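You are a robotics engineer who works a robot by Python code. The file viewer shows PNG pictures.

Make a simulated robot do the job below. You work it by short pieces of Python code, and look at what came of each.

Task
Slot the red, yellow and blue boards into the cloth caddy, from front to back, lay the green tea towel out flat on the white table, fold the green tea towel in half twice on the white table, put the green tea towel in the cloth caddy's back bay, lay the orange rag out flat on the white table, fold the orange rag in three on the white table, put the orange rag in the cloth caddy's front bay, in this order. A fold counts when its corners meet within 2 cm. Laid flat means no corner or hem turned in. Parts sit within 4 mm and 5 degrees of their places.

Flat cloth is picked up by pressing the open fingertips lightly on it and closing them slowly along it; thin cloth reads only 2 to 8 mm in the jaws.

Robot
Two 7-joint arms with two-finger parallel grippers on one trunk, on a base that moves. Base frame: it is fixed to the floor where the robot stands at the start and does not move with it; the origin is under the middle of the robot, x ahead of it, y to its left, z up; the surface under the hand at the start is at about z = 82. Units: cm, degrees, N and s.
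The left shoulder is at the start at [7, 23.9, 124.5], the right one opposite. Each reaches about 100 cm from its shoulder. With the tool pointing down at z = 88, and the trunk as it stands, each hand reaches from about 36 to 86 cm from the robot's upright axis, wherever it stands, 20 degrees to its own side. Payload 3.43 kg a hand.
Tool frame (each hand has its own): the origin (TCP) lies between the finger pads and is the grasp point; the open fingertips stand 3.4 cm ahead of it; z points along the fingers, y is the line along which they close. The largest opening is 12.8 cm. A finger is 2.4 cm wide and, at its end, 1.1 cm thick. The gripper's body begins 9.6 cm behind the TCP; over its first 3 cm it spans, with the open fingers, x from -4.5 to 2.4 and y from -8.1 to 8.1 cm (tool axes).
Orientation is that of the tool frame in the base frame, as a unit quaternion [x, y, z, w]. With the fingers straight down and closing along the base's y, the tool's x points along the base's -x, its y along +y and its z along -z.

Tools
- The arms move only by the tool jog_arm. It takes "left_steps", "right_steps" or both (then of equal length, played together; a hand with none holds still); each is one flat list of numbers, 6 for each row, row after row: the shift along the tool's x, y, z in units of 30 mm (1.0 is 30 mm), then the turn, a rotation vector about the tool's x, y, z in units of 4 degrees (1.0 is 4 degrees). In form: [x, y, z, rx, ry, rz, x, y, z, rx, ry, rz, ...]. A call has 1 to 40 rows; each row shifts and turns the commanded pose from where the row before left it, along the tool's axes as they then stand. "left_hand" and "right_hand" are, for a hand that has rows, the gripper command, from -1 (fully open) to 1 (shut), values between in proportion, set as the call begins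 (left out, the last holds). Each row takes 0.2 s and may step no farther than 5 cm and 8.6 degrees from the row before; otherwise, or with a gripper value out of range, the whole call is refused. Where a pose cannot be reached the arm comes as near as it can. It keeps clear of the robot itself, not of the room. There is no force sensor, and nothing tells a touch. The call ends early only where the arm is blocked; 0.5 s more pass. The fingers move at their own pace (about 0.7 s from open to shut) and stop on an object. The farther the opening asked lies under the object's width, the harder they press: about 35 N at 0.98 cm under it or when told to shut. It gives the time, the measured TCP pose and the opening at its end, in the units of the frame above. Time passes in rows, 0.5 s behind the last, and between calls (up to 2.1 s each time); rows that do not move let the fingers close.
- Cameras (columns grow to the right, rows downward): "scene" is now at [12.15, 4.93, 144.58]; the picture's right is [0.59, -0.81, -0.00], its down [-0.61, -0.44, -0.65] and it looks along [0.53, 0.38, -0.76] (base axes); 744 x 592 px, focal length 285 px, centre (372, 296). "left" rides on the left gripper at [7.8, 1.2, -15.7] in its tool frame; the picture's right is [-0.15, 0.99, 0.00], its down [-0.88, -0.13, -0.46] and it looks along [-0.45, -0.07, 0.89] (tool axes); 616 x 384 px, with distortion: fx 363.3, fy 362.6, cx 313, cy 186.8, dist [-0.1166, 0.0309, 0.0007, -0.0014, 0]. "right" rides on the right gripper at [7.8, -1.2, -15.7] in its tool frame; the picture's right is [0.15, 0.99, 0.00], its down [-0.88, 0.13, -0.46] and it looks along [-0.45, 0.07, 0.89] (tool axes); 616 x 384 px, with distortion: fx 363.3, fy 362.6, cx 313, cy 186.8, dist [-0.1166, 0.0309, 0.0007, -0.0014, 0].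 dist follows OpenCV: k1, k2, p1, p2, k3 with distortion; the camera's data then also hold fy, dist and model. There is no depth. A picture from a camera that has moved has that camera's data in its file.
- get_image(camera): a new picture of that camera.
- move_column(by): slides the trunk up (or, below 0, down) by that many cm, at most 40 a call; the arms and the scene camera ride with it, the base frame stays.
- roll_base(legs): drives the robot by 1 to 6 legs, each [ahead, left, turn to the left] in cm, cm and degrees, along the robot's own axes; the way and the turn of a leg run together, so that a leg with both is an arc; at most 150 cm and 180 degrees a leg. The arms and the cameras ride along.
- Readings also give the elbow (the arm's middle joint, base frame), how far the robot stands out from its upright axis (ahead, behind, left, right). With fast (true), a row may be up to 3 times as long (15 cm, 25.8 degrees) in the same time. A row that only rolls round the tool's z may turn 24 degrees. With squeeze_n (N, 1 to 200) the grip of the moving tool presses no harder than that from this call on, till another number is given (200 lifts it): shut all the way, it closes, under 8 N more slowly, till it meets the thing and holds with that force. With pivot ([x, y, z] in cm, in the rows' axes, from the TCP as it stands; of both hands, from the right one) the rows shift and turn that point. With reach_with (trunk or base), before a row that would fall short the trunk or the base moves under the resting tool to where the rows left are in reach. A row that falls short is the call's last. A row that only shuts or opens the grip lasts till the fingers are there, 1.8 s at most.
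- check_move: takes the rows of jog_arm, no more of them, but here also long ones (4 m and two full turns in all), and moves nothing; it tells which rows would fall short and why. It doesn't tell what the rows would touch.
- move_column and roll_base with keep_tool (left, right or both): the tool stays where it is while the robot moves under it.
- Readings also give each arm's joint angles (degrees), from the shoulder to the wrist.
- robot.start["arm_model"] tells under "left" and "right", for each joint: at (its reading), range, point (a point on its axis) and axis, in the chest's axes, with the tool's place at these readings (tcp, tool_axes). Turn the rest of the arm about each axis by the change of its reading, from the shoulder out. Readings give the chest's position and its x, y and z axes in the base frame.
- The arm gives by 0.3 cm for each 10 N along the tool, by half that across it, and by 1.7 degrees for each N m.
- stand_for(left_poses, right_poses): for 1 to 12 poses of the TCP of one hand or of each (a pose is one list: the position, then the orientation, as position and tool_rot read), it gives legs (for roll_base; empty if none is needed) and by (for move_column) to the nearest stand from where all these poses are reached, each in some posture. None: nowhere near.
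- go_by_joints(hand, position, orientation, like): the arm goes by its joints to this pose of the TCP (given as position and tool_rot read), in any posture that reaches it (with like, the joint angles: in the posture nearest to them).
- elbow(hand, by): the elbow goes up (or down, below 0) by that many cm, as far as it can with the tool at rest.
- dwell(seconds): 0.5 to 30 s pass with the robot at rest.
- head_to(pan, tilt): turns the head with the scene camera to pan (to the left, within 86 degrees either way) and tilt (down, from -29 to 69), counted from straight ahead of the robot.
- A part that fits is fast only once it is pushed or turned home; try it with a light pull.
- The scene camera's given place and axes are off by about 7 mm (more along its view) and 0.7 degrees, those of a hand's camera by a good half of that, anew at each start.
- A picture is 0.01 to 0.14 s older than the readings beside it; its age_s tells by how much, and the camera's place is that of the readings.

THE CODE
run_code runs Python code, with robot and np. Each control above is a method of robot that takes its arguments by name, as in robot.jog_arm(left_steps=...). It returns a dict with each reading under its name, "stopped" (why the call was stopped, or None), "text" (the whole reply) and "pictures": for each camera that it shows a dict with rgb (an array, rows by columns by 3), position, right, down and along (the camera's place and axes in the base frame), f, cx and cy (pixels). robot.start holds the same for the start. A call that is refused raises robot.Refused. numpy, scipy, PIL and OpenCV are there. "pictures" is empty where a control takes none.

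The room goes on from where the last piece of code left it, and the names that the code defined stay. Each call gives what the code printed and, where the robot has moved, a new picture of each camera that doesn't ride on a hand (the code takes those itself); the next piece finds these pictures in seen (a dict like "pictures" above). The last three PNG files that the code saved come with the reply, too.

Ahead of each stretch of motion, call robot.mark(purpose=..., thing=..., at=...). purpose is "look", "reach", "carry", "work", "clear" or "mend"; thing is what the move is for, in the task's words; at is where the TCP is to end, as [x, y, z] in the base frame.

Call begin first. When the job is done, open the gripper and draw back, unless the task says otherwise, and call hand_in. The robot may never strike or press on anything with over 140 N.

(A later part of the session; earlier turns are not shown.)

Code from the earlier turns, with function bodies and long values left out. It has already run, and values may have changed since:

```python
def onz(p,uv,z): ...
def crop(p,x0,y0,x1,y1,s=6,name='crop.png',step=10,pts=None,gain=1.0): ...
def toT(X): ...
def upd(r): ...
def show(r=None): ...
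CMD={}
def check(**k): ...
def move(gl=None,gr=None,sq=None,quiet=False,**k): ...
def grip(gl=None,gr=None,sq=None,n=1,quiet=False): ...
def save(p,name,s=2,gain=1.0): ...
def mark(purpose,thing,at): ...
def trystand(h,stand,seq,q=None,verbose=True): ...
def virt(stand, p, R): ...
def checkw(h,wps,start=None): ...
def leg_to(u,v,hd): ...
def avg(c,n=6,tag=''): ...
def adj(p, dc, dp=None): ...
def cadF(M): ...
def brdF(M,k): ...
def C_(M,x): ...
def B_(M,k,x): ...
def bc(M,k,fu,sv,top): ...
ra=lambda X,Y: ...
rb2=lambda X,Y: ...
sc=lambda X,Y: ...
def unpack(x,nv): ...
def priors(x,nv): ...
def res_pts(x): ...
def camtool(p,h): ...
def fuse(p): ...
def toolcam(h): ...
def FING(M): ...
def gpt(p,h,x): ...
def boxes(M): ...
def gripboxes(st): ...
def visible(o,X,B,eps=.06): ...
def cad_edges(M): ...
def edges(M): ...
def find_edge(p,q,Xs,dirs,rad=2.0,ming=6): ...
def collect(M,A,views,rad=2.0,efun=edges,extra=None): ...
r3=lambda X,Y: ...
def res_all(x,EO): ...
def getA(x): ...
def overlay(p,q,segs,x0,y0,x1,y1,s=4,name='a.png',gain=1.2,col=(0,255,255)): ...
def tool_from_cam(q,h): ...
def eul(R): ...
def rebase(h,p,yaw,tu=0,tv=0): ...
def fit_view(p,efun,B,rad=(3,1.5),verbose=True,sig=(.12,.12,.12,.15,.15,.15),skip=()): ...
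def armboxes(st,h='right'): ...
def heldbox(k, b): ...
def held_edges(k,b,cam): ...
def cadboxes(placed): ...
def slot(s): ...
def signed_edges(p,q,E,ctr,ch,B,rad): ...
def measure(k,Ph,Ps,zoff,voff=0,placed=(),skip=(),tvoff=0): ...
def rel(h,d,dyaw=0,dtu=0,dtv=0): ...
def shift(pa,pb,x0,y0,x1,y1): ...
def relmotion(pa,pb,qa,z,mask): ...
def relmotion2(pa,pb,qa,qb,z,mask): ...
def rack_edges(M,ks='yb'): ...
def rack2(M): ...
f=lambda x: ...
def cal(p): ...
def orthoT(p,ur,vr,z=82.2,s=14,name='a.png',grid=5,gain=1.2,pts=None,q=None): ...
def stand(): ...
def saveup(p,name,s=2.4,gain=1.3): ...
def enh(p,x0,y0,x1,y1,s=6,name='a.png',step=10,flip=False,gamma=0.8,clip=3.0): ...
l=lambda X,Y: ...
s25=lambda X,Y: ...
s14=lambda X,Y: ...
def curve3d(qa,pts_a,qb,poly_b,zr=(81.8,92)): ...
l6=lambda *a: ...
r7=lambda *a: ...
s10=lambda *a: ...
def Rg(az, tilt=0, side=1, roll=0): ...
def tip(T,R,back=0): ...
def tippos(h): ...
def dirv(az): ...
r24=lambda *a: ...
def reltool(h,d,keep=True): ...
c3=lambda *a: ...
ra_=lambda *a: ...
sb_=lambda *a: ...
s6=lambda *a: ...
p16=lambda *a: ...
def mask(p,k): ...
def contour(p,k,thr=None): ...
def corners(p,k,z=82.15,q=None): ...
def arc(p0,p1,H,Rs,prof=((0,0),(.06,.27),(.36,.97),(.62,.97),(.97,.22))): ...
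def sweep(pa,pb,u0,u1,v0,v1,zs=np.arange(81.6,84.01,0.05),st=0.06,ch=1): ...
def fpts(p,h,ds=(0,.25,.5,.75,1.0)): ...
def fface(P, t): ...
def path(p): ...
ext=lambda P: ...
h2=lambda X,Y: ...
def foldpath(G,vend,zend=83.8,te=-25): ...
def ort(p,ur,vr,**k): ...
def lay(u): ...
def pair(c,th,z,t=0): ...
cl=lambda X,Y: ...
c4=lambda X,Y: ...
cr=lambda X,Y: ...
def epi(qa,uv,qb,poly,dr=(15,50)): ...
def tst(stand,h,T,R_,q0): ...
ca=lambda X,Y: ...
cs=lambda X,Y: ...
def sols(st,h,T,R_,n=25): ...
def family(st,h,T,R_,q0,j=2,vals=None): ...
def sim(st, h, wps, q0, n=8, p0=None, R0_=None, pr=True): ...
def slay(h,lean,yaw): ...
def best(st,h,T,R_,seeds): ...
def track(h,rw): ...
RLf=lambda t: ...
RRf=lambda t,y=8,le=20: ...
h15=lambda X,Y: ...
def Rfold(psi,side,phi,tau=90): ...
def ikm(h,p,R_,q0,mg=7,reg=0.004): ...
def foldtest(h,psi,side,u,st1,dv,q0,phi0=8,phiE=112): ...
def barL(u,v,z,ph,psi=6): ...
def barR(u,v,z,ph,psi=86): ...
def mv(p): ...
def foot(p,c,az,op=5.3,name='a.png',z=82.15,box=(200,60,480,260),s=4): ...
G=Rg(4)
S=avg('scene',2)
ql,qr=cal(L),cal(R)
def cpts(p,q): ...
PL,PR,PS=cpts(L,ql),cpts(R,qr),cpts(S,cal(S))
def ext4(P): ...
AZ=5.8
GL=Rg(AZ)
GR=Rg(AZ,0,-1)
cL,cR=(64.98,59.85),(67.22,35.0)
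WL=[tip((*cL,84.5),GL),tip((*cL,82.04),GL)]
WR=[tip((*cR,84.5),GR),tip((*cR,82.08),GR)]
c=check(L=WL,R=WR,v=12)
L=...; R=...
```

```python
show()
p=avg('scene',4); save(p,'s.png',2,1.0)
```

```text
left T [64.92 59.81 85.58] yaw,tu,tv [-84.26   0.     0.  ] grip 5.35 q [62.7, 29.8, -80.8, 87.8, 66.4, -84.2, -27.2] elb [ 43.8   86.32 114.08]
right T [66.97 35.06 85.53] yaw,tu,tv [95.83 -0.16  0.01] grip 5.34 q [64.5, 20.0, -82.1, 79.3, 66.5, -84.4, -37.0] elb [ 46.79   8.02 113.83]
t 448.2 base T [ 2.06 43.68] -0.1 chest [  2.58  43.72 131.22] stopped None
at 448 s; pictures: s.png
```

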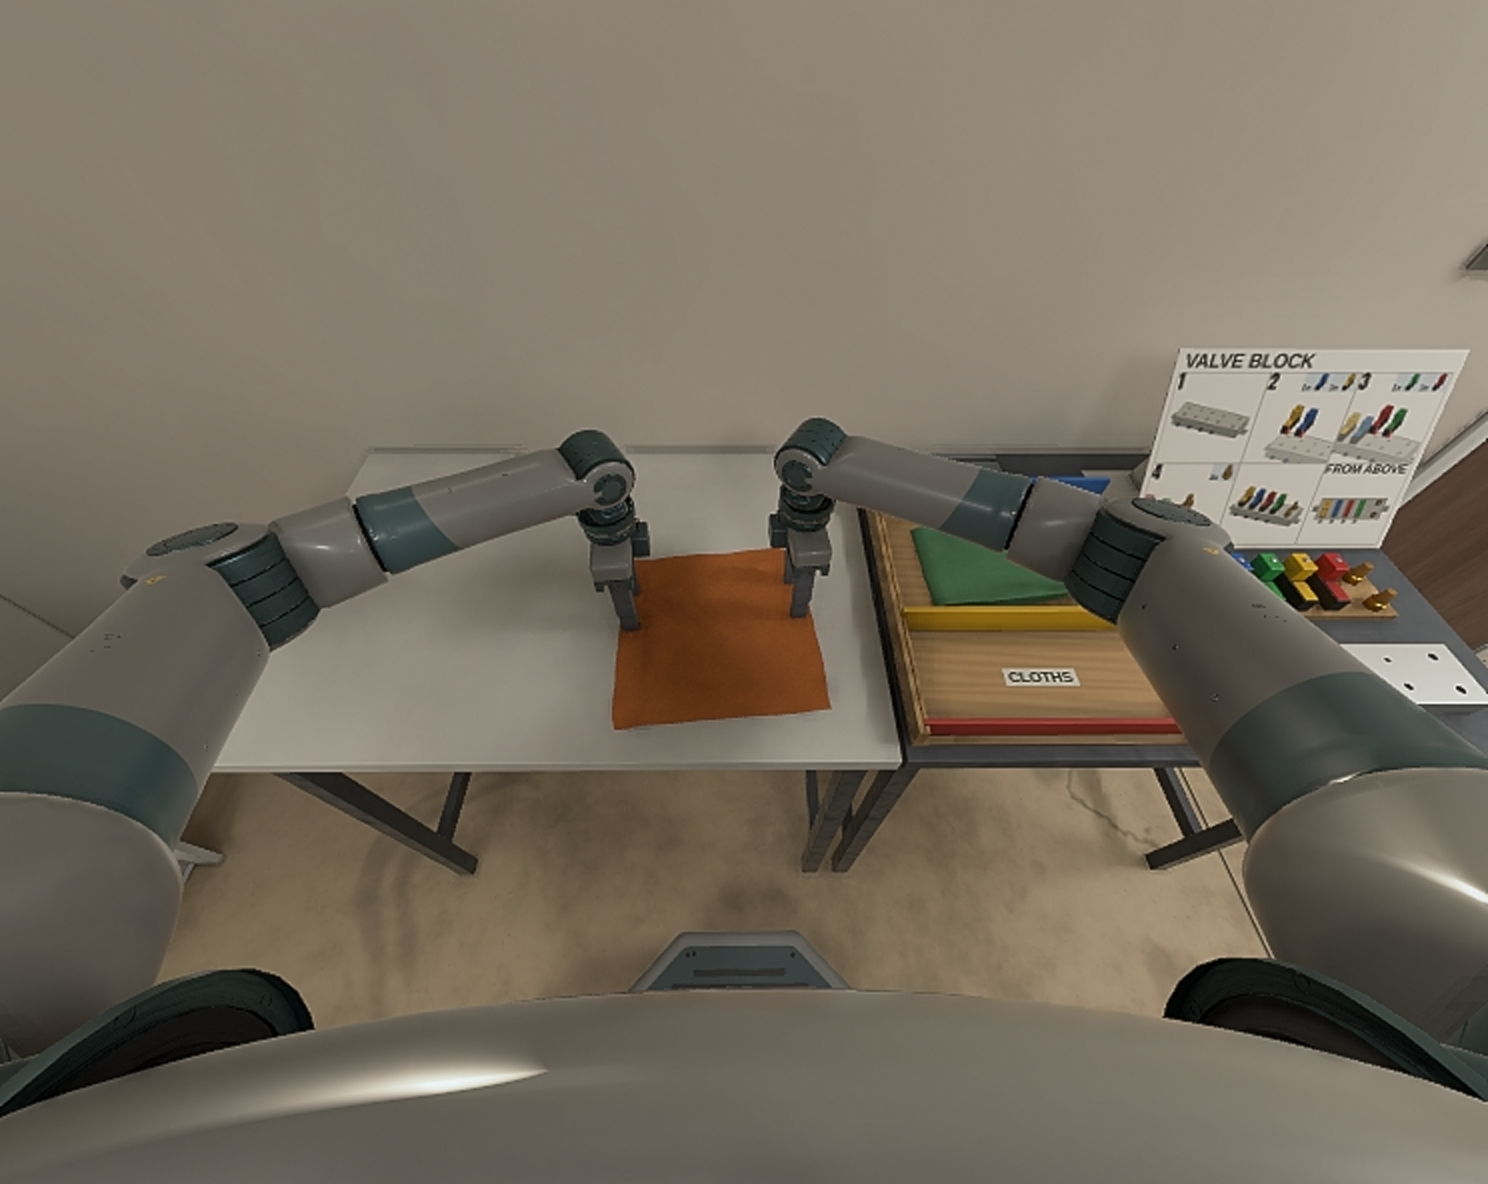

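```python
mark('reach','orange rag',[65.9,47.4,85.5])
grip(gl=0,gr=0,sq=6)
p=avg('scene',4); q=cal(p)
P=cpts(p,q); print(ext4(P))
crop(p,280,230,450,390,s=7,name='s.png',gain=1.3)
pl=avg('left',4); pr=avg('right',4); save(pl,'l.png',2,1.2); save(pr,'r.png',2,1.2)
```

```text
left T [64.99 59.65 85.62] yaw,tu,tv [-84.59  -0.08  -0.08] grip 0.54 q [62.7, 29.8, -80.7, 87.8, 66.4, -84.2, -27.4] elb [ 43.8   86.32 114.08]
right T [66.97 35.06 85.53] yaw,tu,tv [95.83  0.01  0.32] grip 0.21 q [64.5, 20.0, -82.0, 79.1, 66.7, -84.4, -37.2] elb [ 46.6    8.14 114.21]
t 452.8 base T [ 2.06 43.68] -0.1 chest [  2.55  43.72 131.21] stopped None
[array([47.86, 59.42]), array([72.39, 59.6 ]), array([75.23, 35.13]), array([51.21, 31.1 ])]
at 453 s; pictures: scene, s.png, l.png, r.png
```

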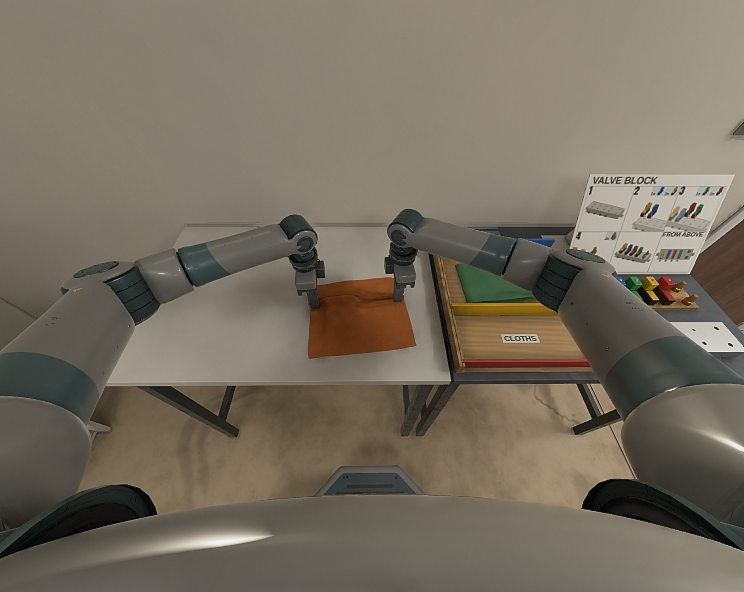

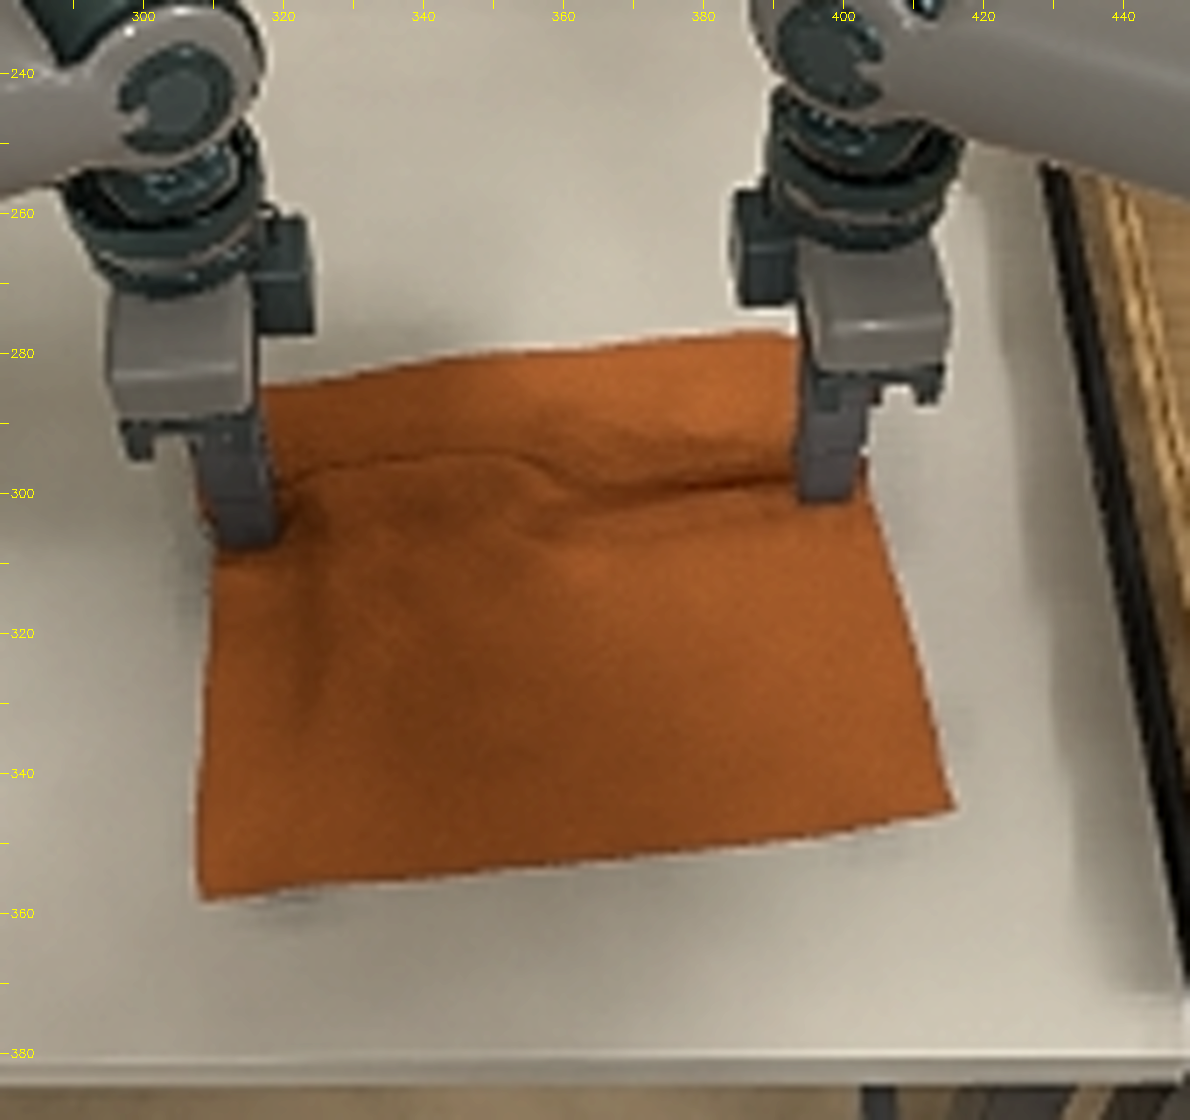

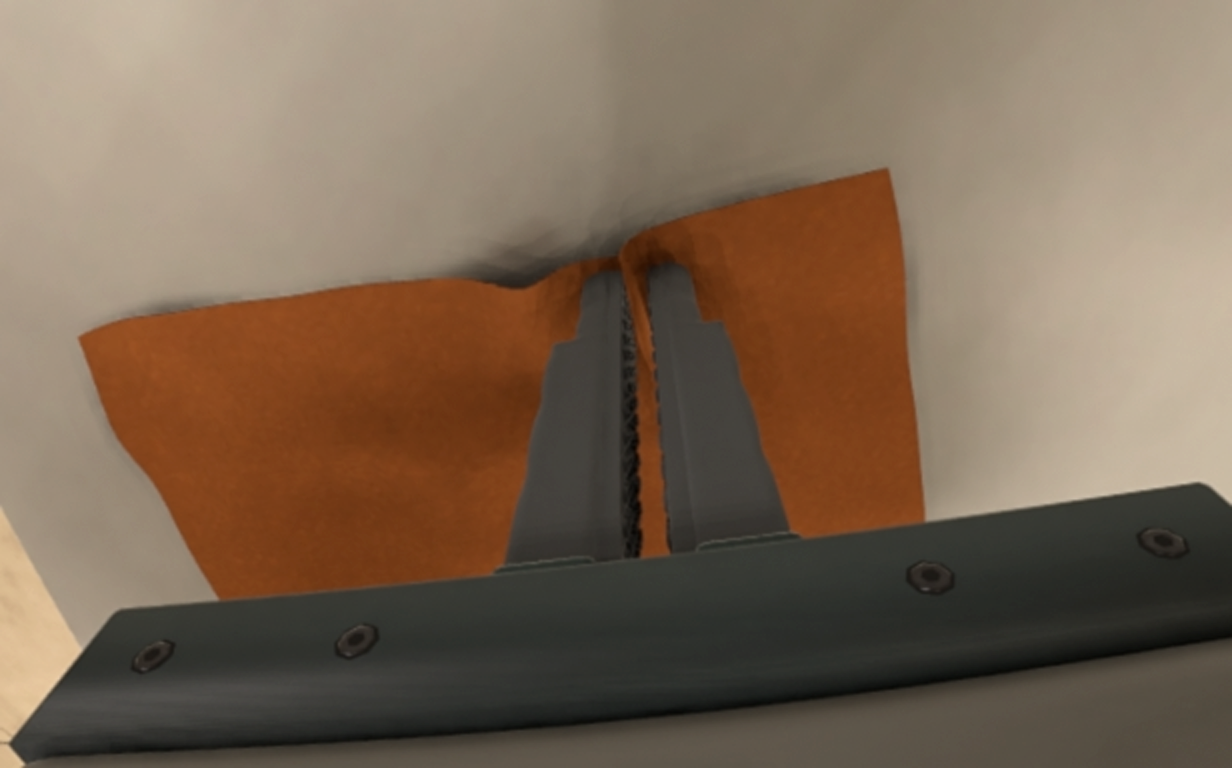

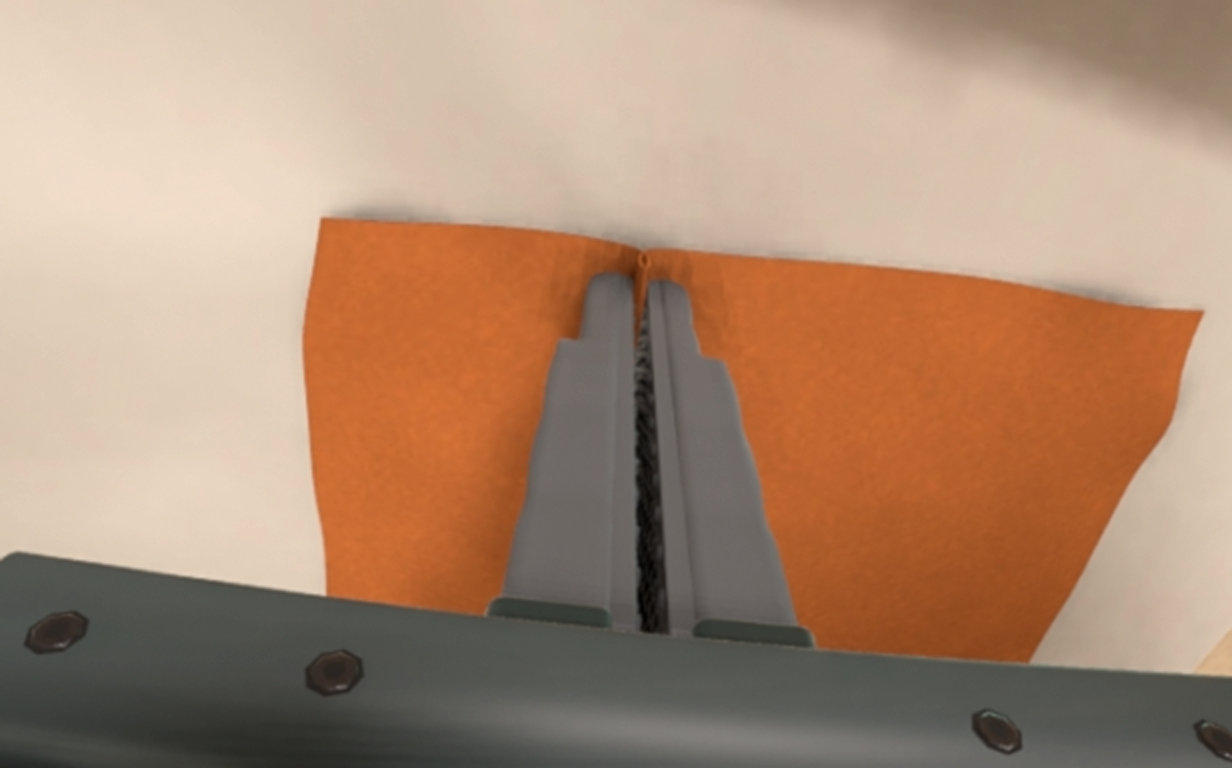

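```python
pl=avg('left',6); pr=avg('right',6)
enh(pl,220,90,400,220,s=7,name='l.png',gamma=0.7)
enh(pr,250,90,400,200,s=7,name='r.png',gamma=0.8)
ql=cal(pl); qr=cal(pr)
for nm,q_,uv in (('NL',ql,(80,337)),('FL',ql,(888,168)),('FR',qr,(321,218)),('NR',qr,(1204,311))):
    print(nm,toT(onz(q_,[h2(uv)],82.2)[0]).round(2))
print(tippos('left'),tippos('right'))
```

```text
Traceback (most recent call last):
  File "code236", line 6, in <module>
    print(nm,toT(onz(q_,[h2(uv)],82.2)[0]).round(2))
                         ~~^^^^
TypeError: <lambda>() missing 1 required positional argument: 'Y'
at 453 s; pictures: l.png, r.png
```

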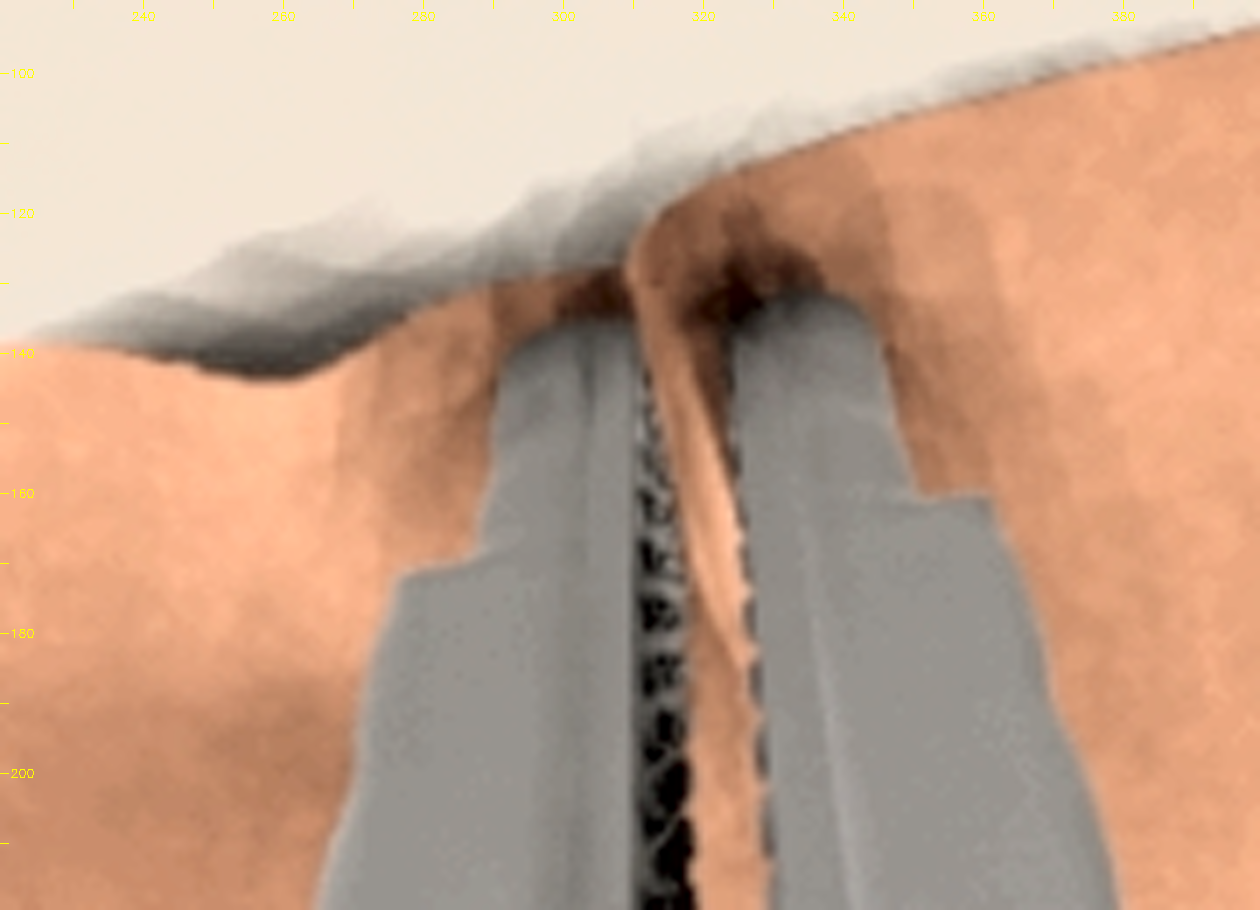

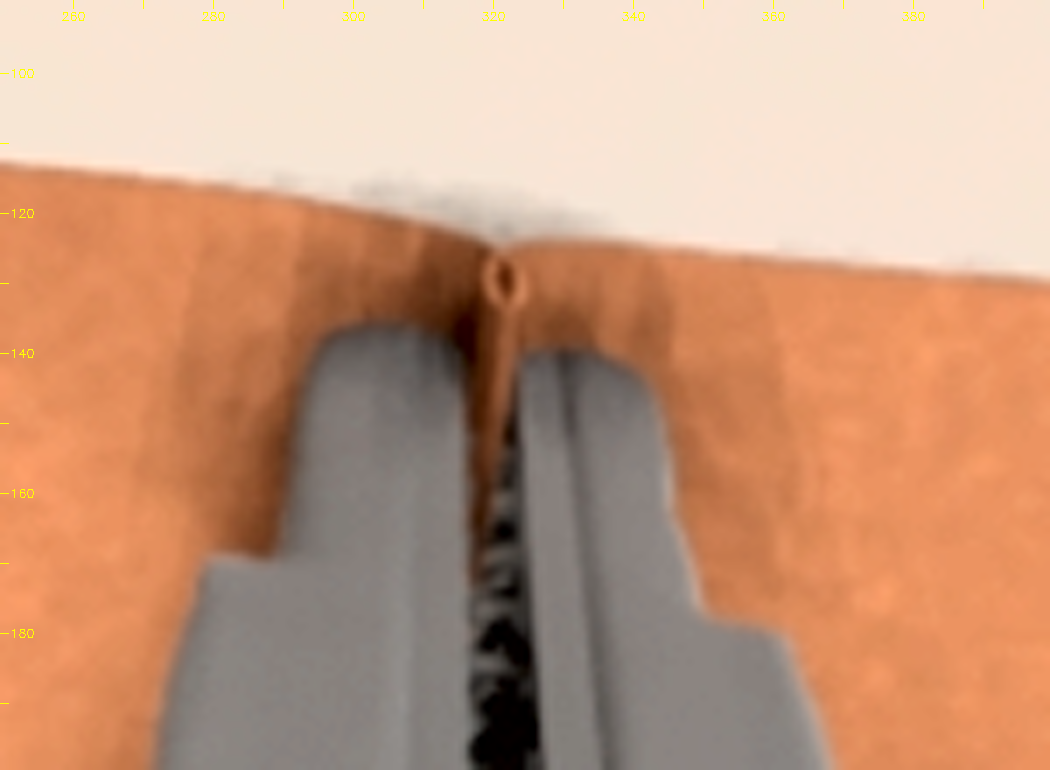

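```python
grip(gl=0,gr=0,sq=200)
pl=avg('left',6); pr=avg('right',6)
enh(pl,220,90,400,220,s=7,name='l.png',gamma=0.7)
save(pl,'l2.png',2,1.3)
ql=cal(pl); qr=cal(pr)
for nm,q_,uv in (('NL',ql,(80,337)),('FL',ql,(888,168)),('FR',qr,(321,218)),('NR',qr,(1204,311))):
    print(nm,toT(onz(q_,[h2(*uv)],82.2)[0]).round(2))
print(tippos('left'),tippos('right'))
p=avg('scene',6); enh(p,290,270,430,370,s=9,name='s.png',gamma=0.7)
```

```text
left T [64.91 59.76 85.67] yaw,tu,tv [-84.33  -0.25  -0.23] grip 0.28 q [62.7, 29.9, -80.6, 87.9, 66.5, -84.2, -27.1] elb [ 43.59  86.17 114.13]
right T [66.96 35.05 85.53] yaw,tu,tv [95.83  0.01  0.32] grip 0.21 q [64.5, 20.0, -82.0, 79.1, 66.7, -84.5, -37.2] elb [ 46.6    8.14 114.21]
t 453.7 base T [ 2.06 43.69] 0.0 chest [  2.55  43.75 131.21] stopped None
NL [47.93 59.74 82.2 ]
FL [71.65 63.38 82.2 ]
FR [75.27 34.3  82.2 ]
NR [51.2  30.82 82.2 ]
[64.92 59.74 82.32] [66.94 35.05 82.18]
at 454 s; pictures: scene, l.png, l2.png, s.png
```

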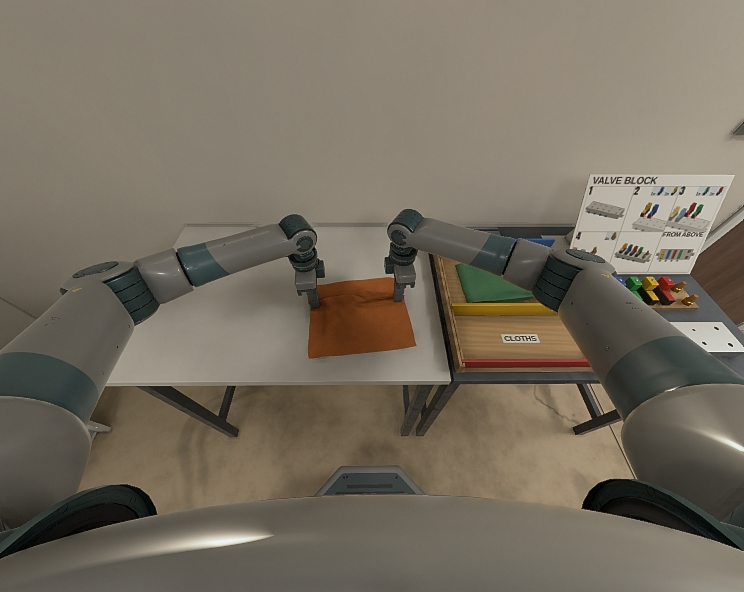

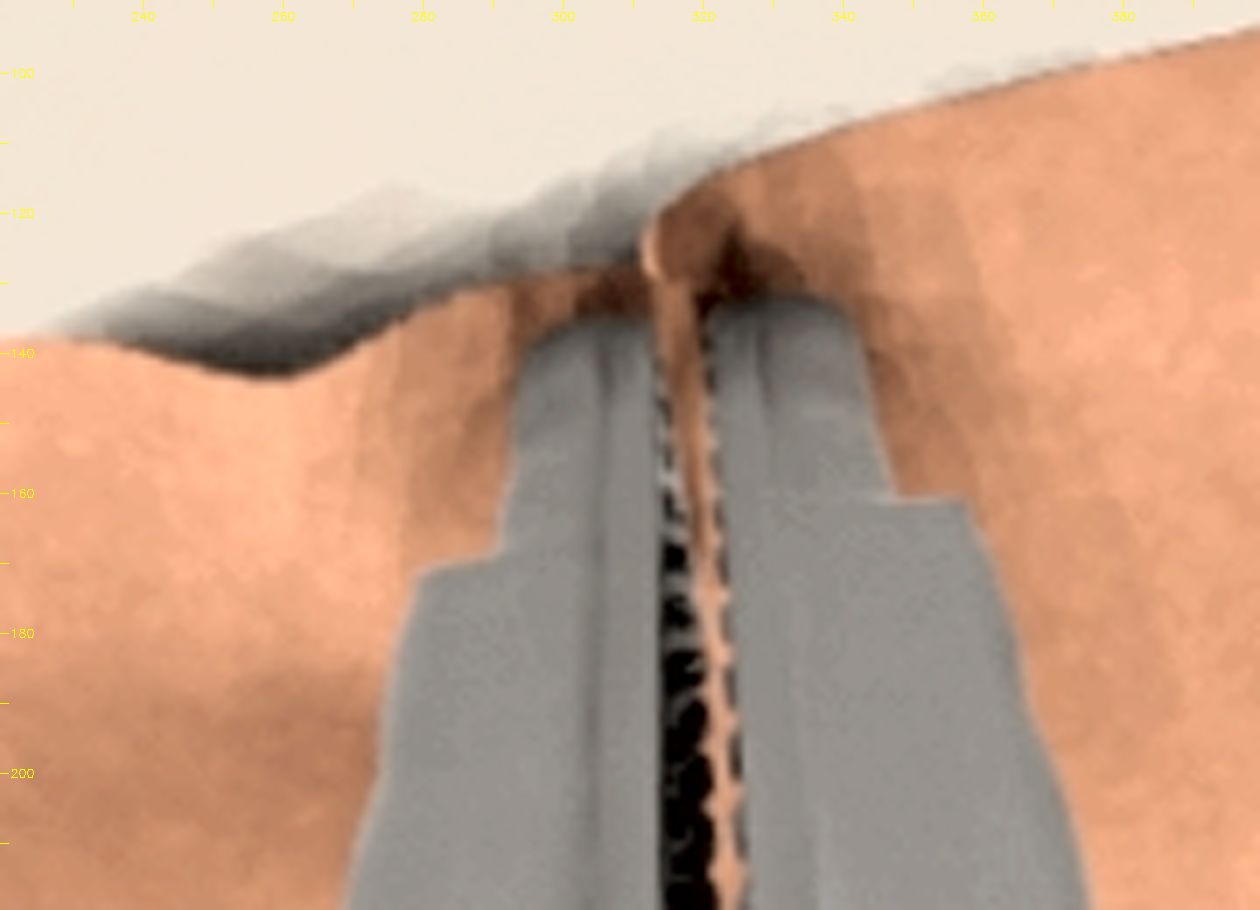

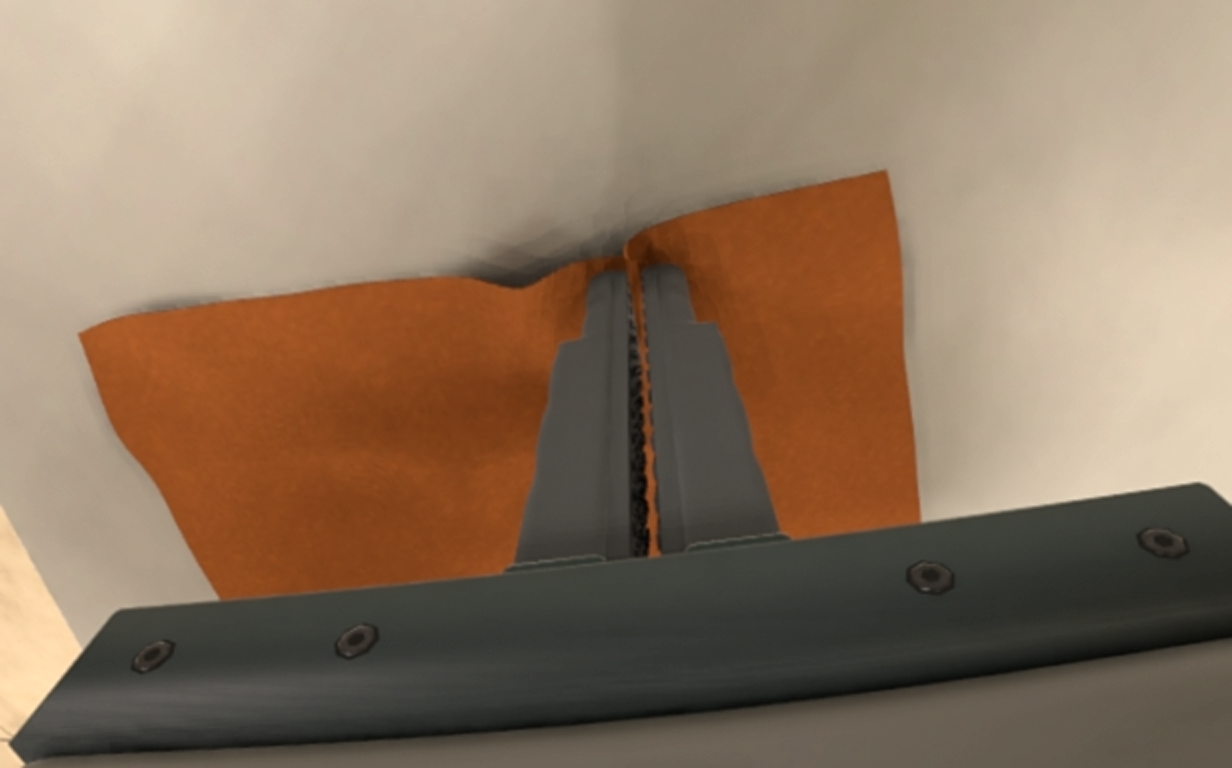

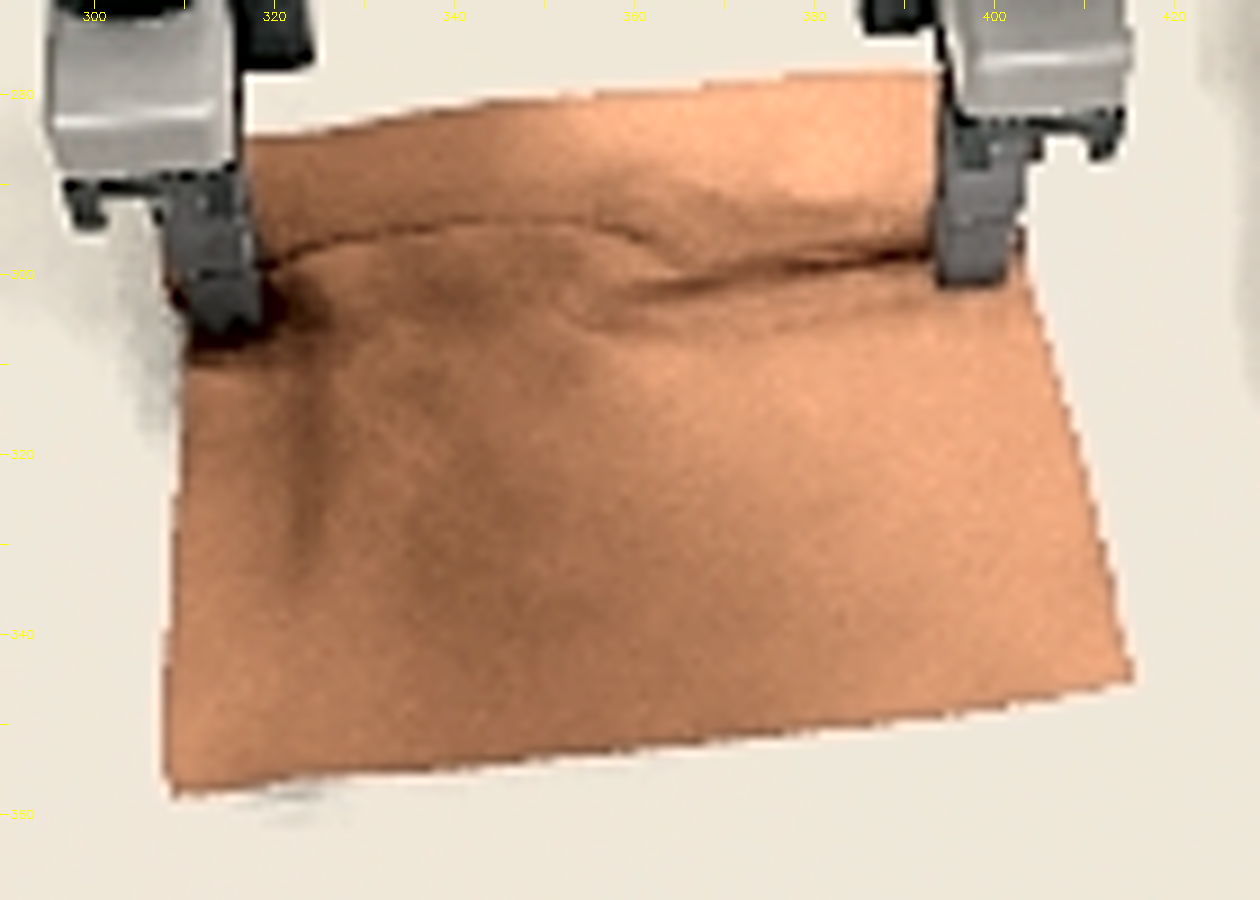

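```python
e=np.array([np.cos(np.radians(AZ)),np.sin(np.radians(AZ)),0]); n_=np.array([-e[1],e[0],0]); Z=np.array([0,0,1.])
print(toT(CMD['right'][0]),toT(CMD['left'][0]))
mark('mend','orange rag',toT(CMD['right'][0])+0.8*e)
grip(gr=2.0,quiet=True)
move(R=[rel('right',0.55*Z)],keep=True,v=6,quiet=True)
move(R=[rel('right',0.8*e)],keep=True,gr=3.6,v=6)
pr=avg('right',6); qr=cal(pr); save(pr,'r.png',2,1.1)
p=avg('scene',6); enh(p,290,270,430,370,s=9,name='s.png',gamma=0.7)
print(tippos('right'))
```

```text
[67.22 35.   85.43] [64.98 59.85 85.39]
left T [64.9  59.75 85.67] yaw,tu,tv [-84.33  -0.25  -0.23] grip 0.28 q [62.7, 29.9, -80.6, 88.0, 66.5, -84.2, -27.1] elb [ 43.8   86.25 114.1 ]
right T [67.78 35.26 86.05] yaw,tu,tv [95.83  0.01  0.32] grip 3.62 q [65.1, 19.3, -81.6, 77.4, 67.2, -84.8, -38.4] elb [ 47.02   8.59 114.18]
t 460.6 base T [ 2.06 43.68] -0.1 chest [  2.58  43.73 131.21] stopped None
[67.76 35.26 82.7 ]
at 461 s; pictures: scene, r.png, s.png
```

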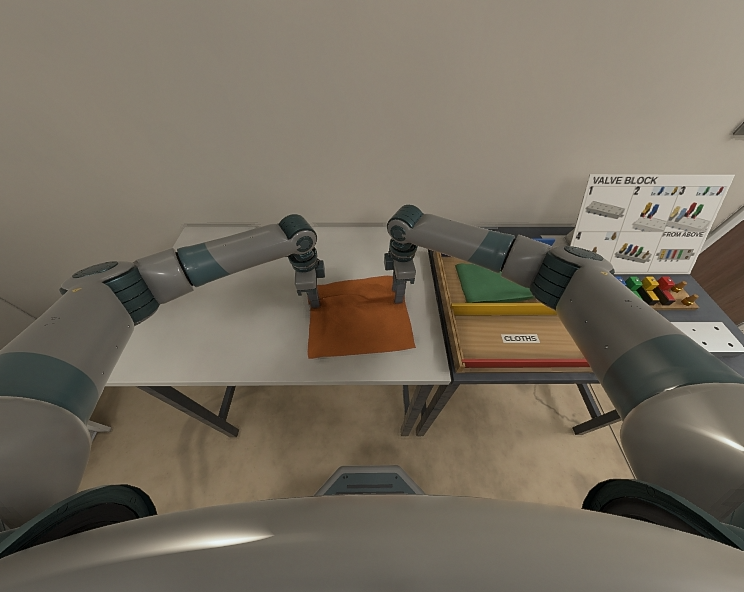

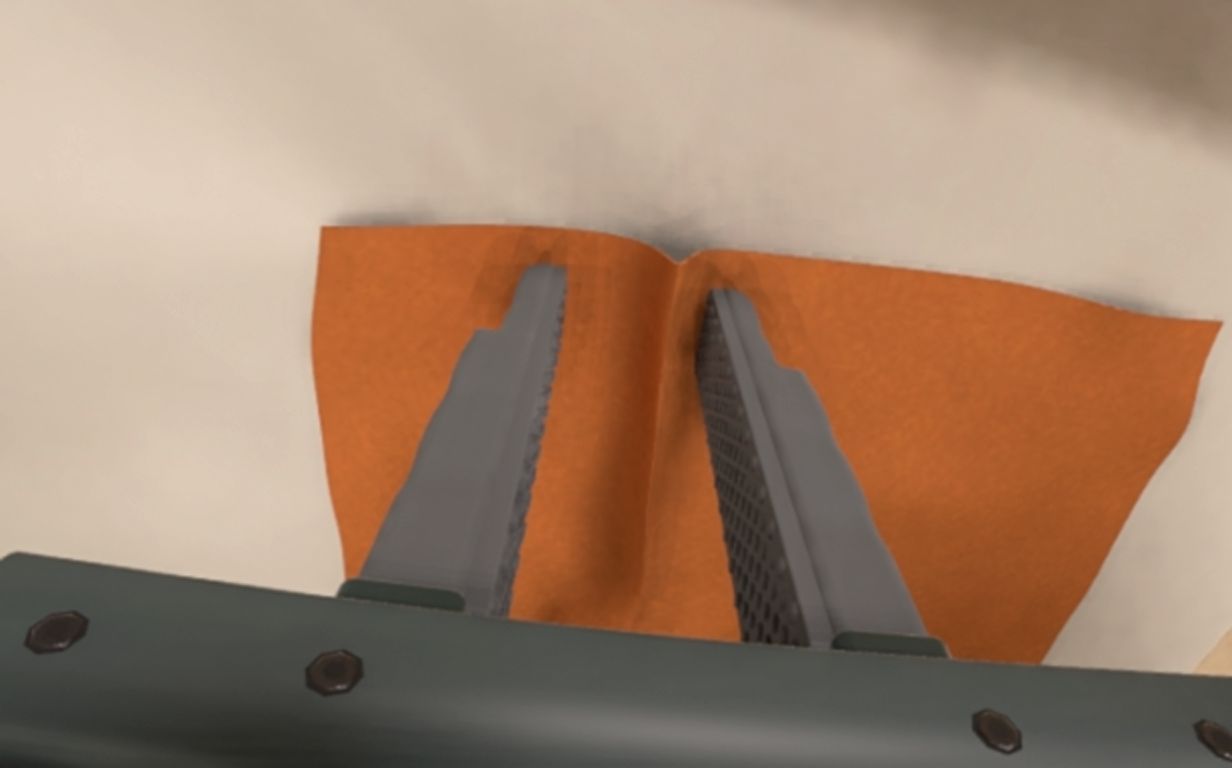

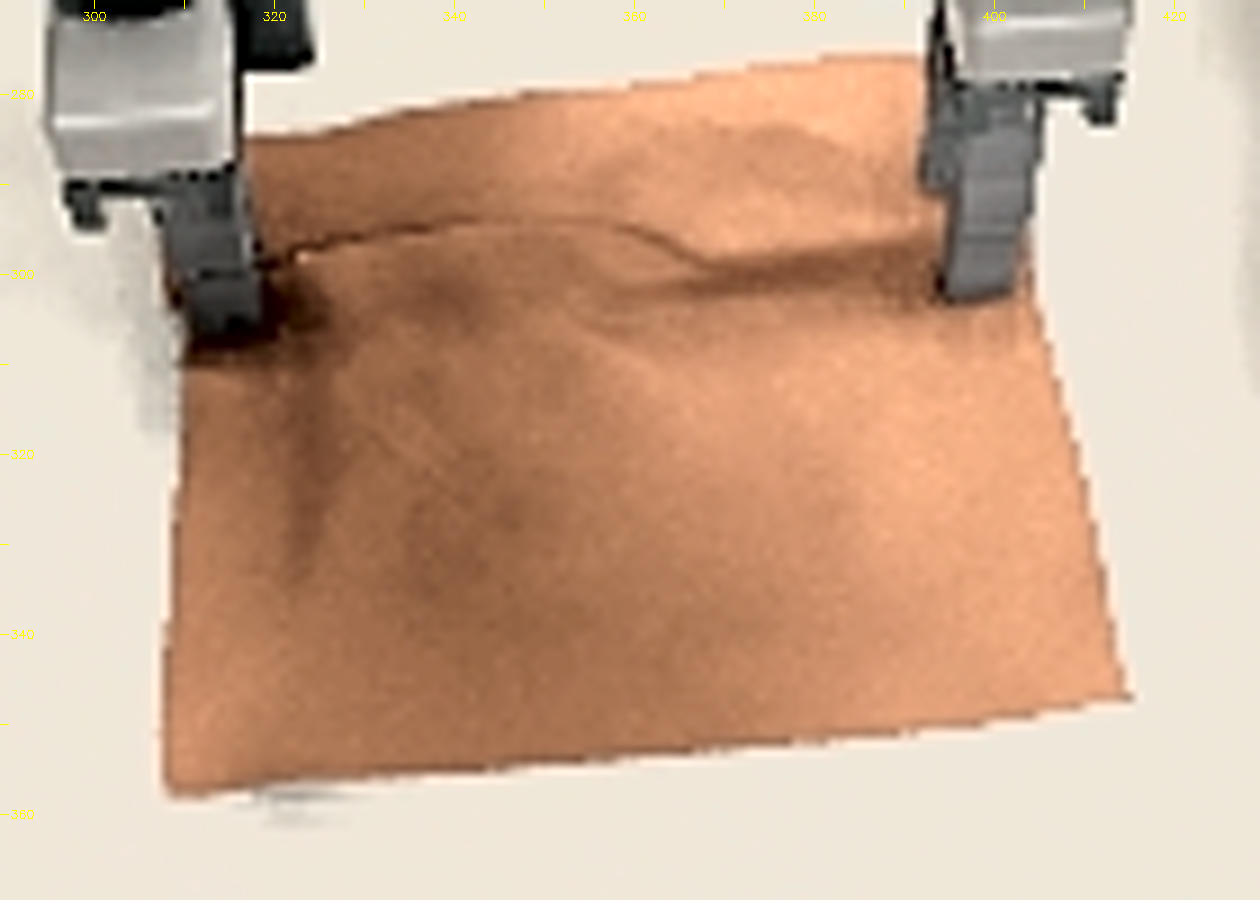

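```python
FR_=toT(onz(qr,[h2(322,227)],82.2)[0]); NR_=toT(onz(qr,[h2(1222,322)],82.2)[0]); t_=tippos('right')
print(FR_.round(2),NR_.round(2),t_.round(2))
print('near',(t_-NR_)@e,'far',(FR_-t_)@e)
P=cpts(p,cal(p)); print(ext4(P))
```

```text
[76.27 34.85 82.2 ] [50.81 31.16 82.2 ] [67.76 35.26 82.7 ]
near 17.278050149157462 far 8.426162511288249
[array([48.16, 59.71]), array([72.39, 59.6 ]), array([76.09, 35.73]), array([50.62, 31.43])]
at 461 s; pictures: none, as the robot has not moved
```

```python
move(R=[rel('right',0.35*e-0.58*Z)],keep=True,gr=3.95,v=5,quiet=True)
grip(gr=0,sq=6)
pr=avg('right',6); qr=cal(pr); save(pr,'r.png',2,1.1)
p=avg('scene',6); enh(p,290,270,430,370,s=9,name='s.png',gamma=0.7)
print(tippos('right'))
```

```text
left T [64.89 59.74 85.67] yaw,tu,tv [-84.33  -0.25  -0.23] grip 0.28 q [62.7, 29.9, -80.6, 87.9, 66.4, -84.1, -27.1] elb [ 43.8   86.25 114.1 ]
right T [68.28 35.32 85.55] yaw,tu,tv [95.74  0.01  0.16] grip 0.23 q [64.9, 18.7, -81.6, 75.7, 66.8, -84.1, -39.2] elb [ 47.14   9.41 113.99]
t 463.8 base T [ 2.06 43.68] 0.0 chest [  2.58  43.71 131.4 ] stopped None
[68.27 35.32 82.2 ]
at 464 s; pictures: scene, r.png, s.png
```

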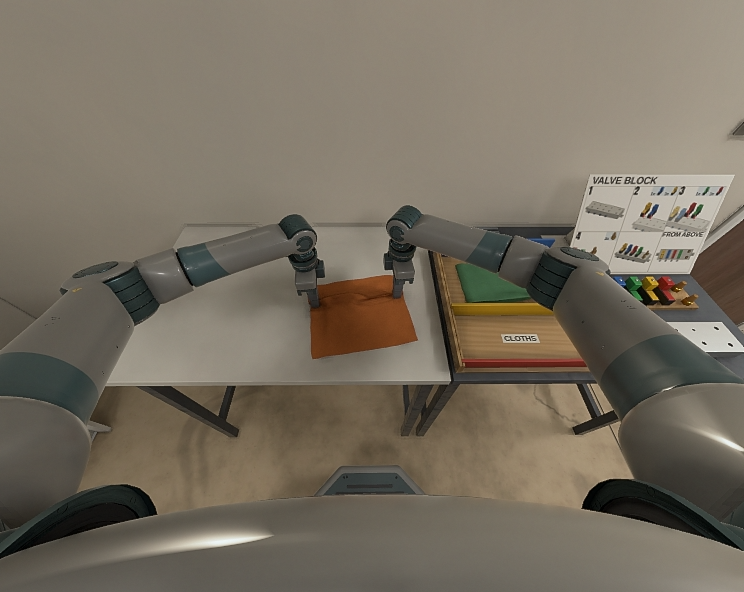

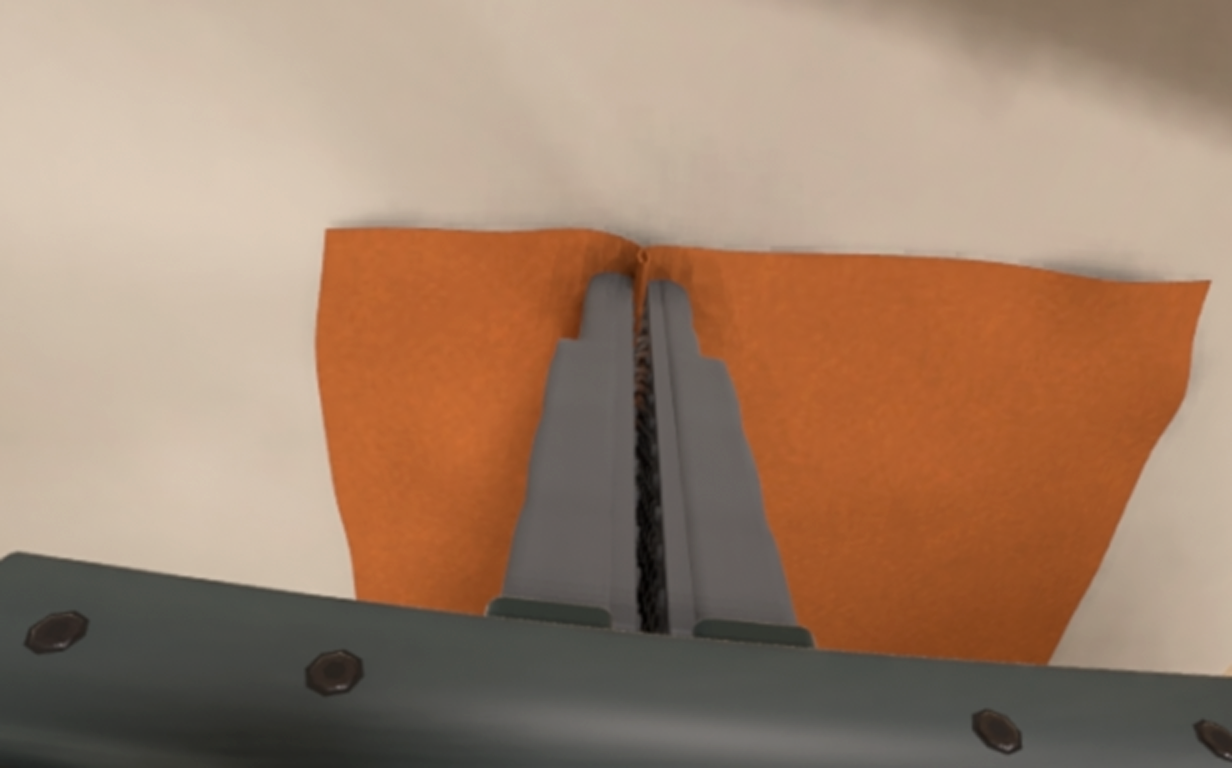

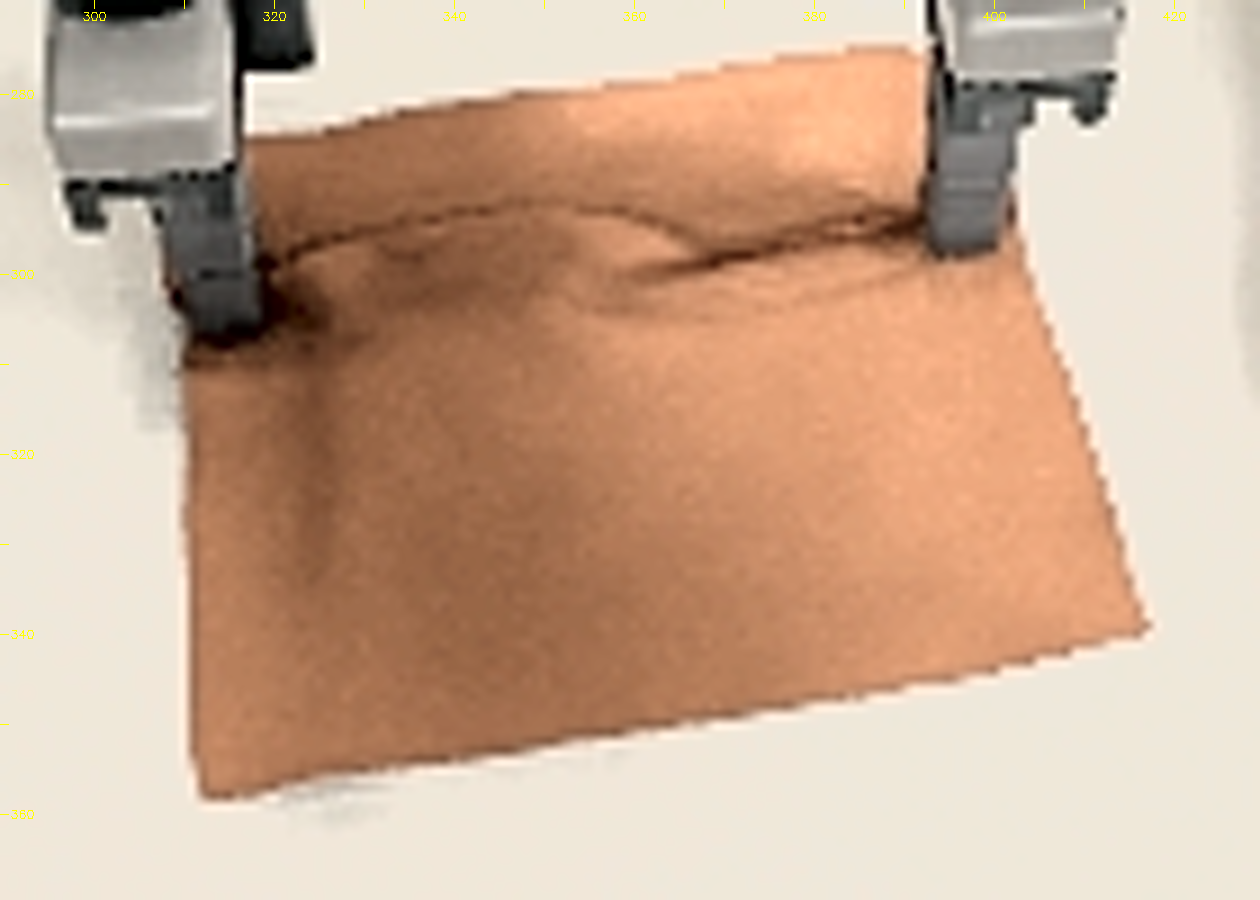

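```python
def rmeas(fr,nr):
    FR_=toT(onz(qr,[h2(*fr)],82.2)[0]); NR_=toT(onz(qr,[h2(*nr)],82.2)[0]); t_=tippos('right')
    a=(t_-NR_)@e; b=(FR_-t_)@e
    print(FR_.round(2),NR_.round(2),t_.round(2),'near %.2f far %.2f D %.2f'%(a,b,a-b))
rmeas((327,229),(1211,281))
mark('mend','orange rag',toT(CMD['right'][0]))
grip(gr=2.4)
pr=avg('right',6); qr=cal(pr); save(pr,'r.png',2,1.1)
```

```text
[76.54 34.8  82.2 ] [52.94 30.22 82.2 ] [68.27 35.32 82.2 ] near 15.77 far 8.18 D 7.59
left T [64.9  59.75 85.67] yaw,tu,tv [-84.33  -0.25  -0.23] grip 0.28 q [62.7, 29.9, -80.6, 87.9, 66.5, -84.1, -27.1] elb [ 43.8   86.25 114.1 ]
right T [68.29 35.33 85.55] yaw,tu,tv [95.74  0.08 -0.08] grip 2.44 q [64.9, 18.7, -81.5, 75.7, 66.8, -84.1, -39.2] elb [ 47.14   9.41 113.99]
t 469.1 base T [ 2.06 43.68] 0.0 chest [  2.59  43.72 131.4 ] stopped None
at 469 s; pictures: scene, r.png
```

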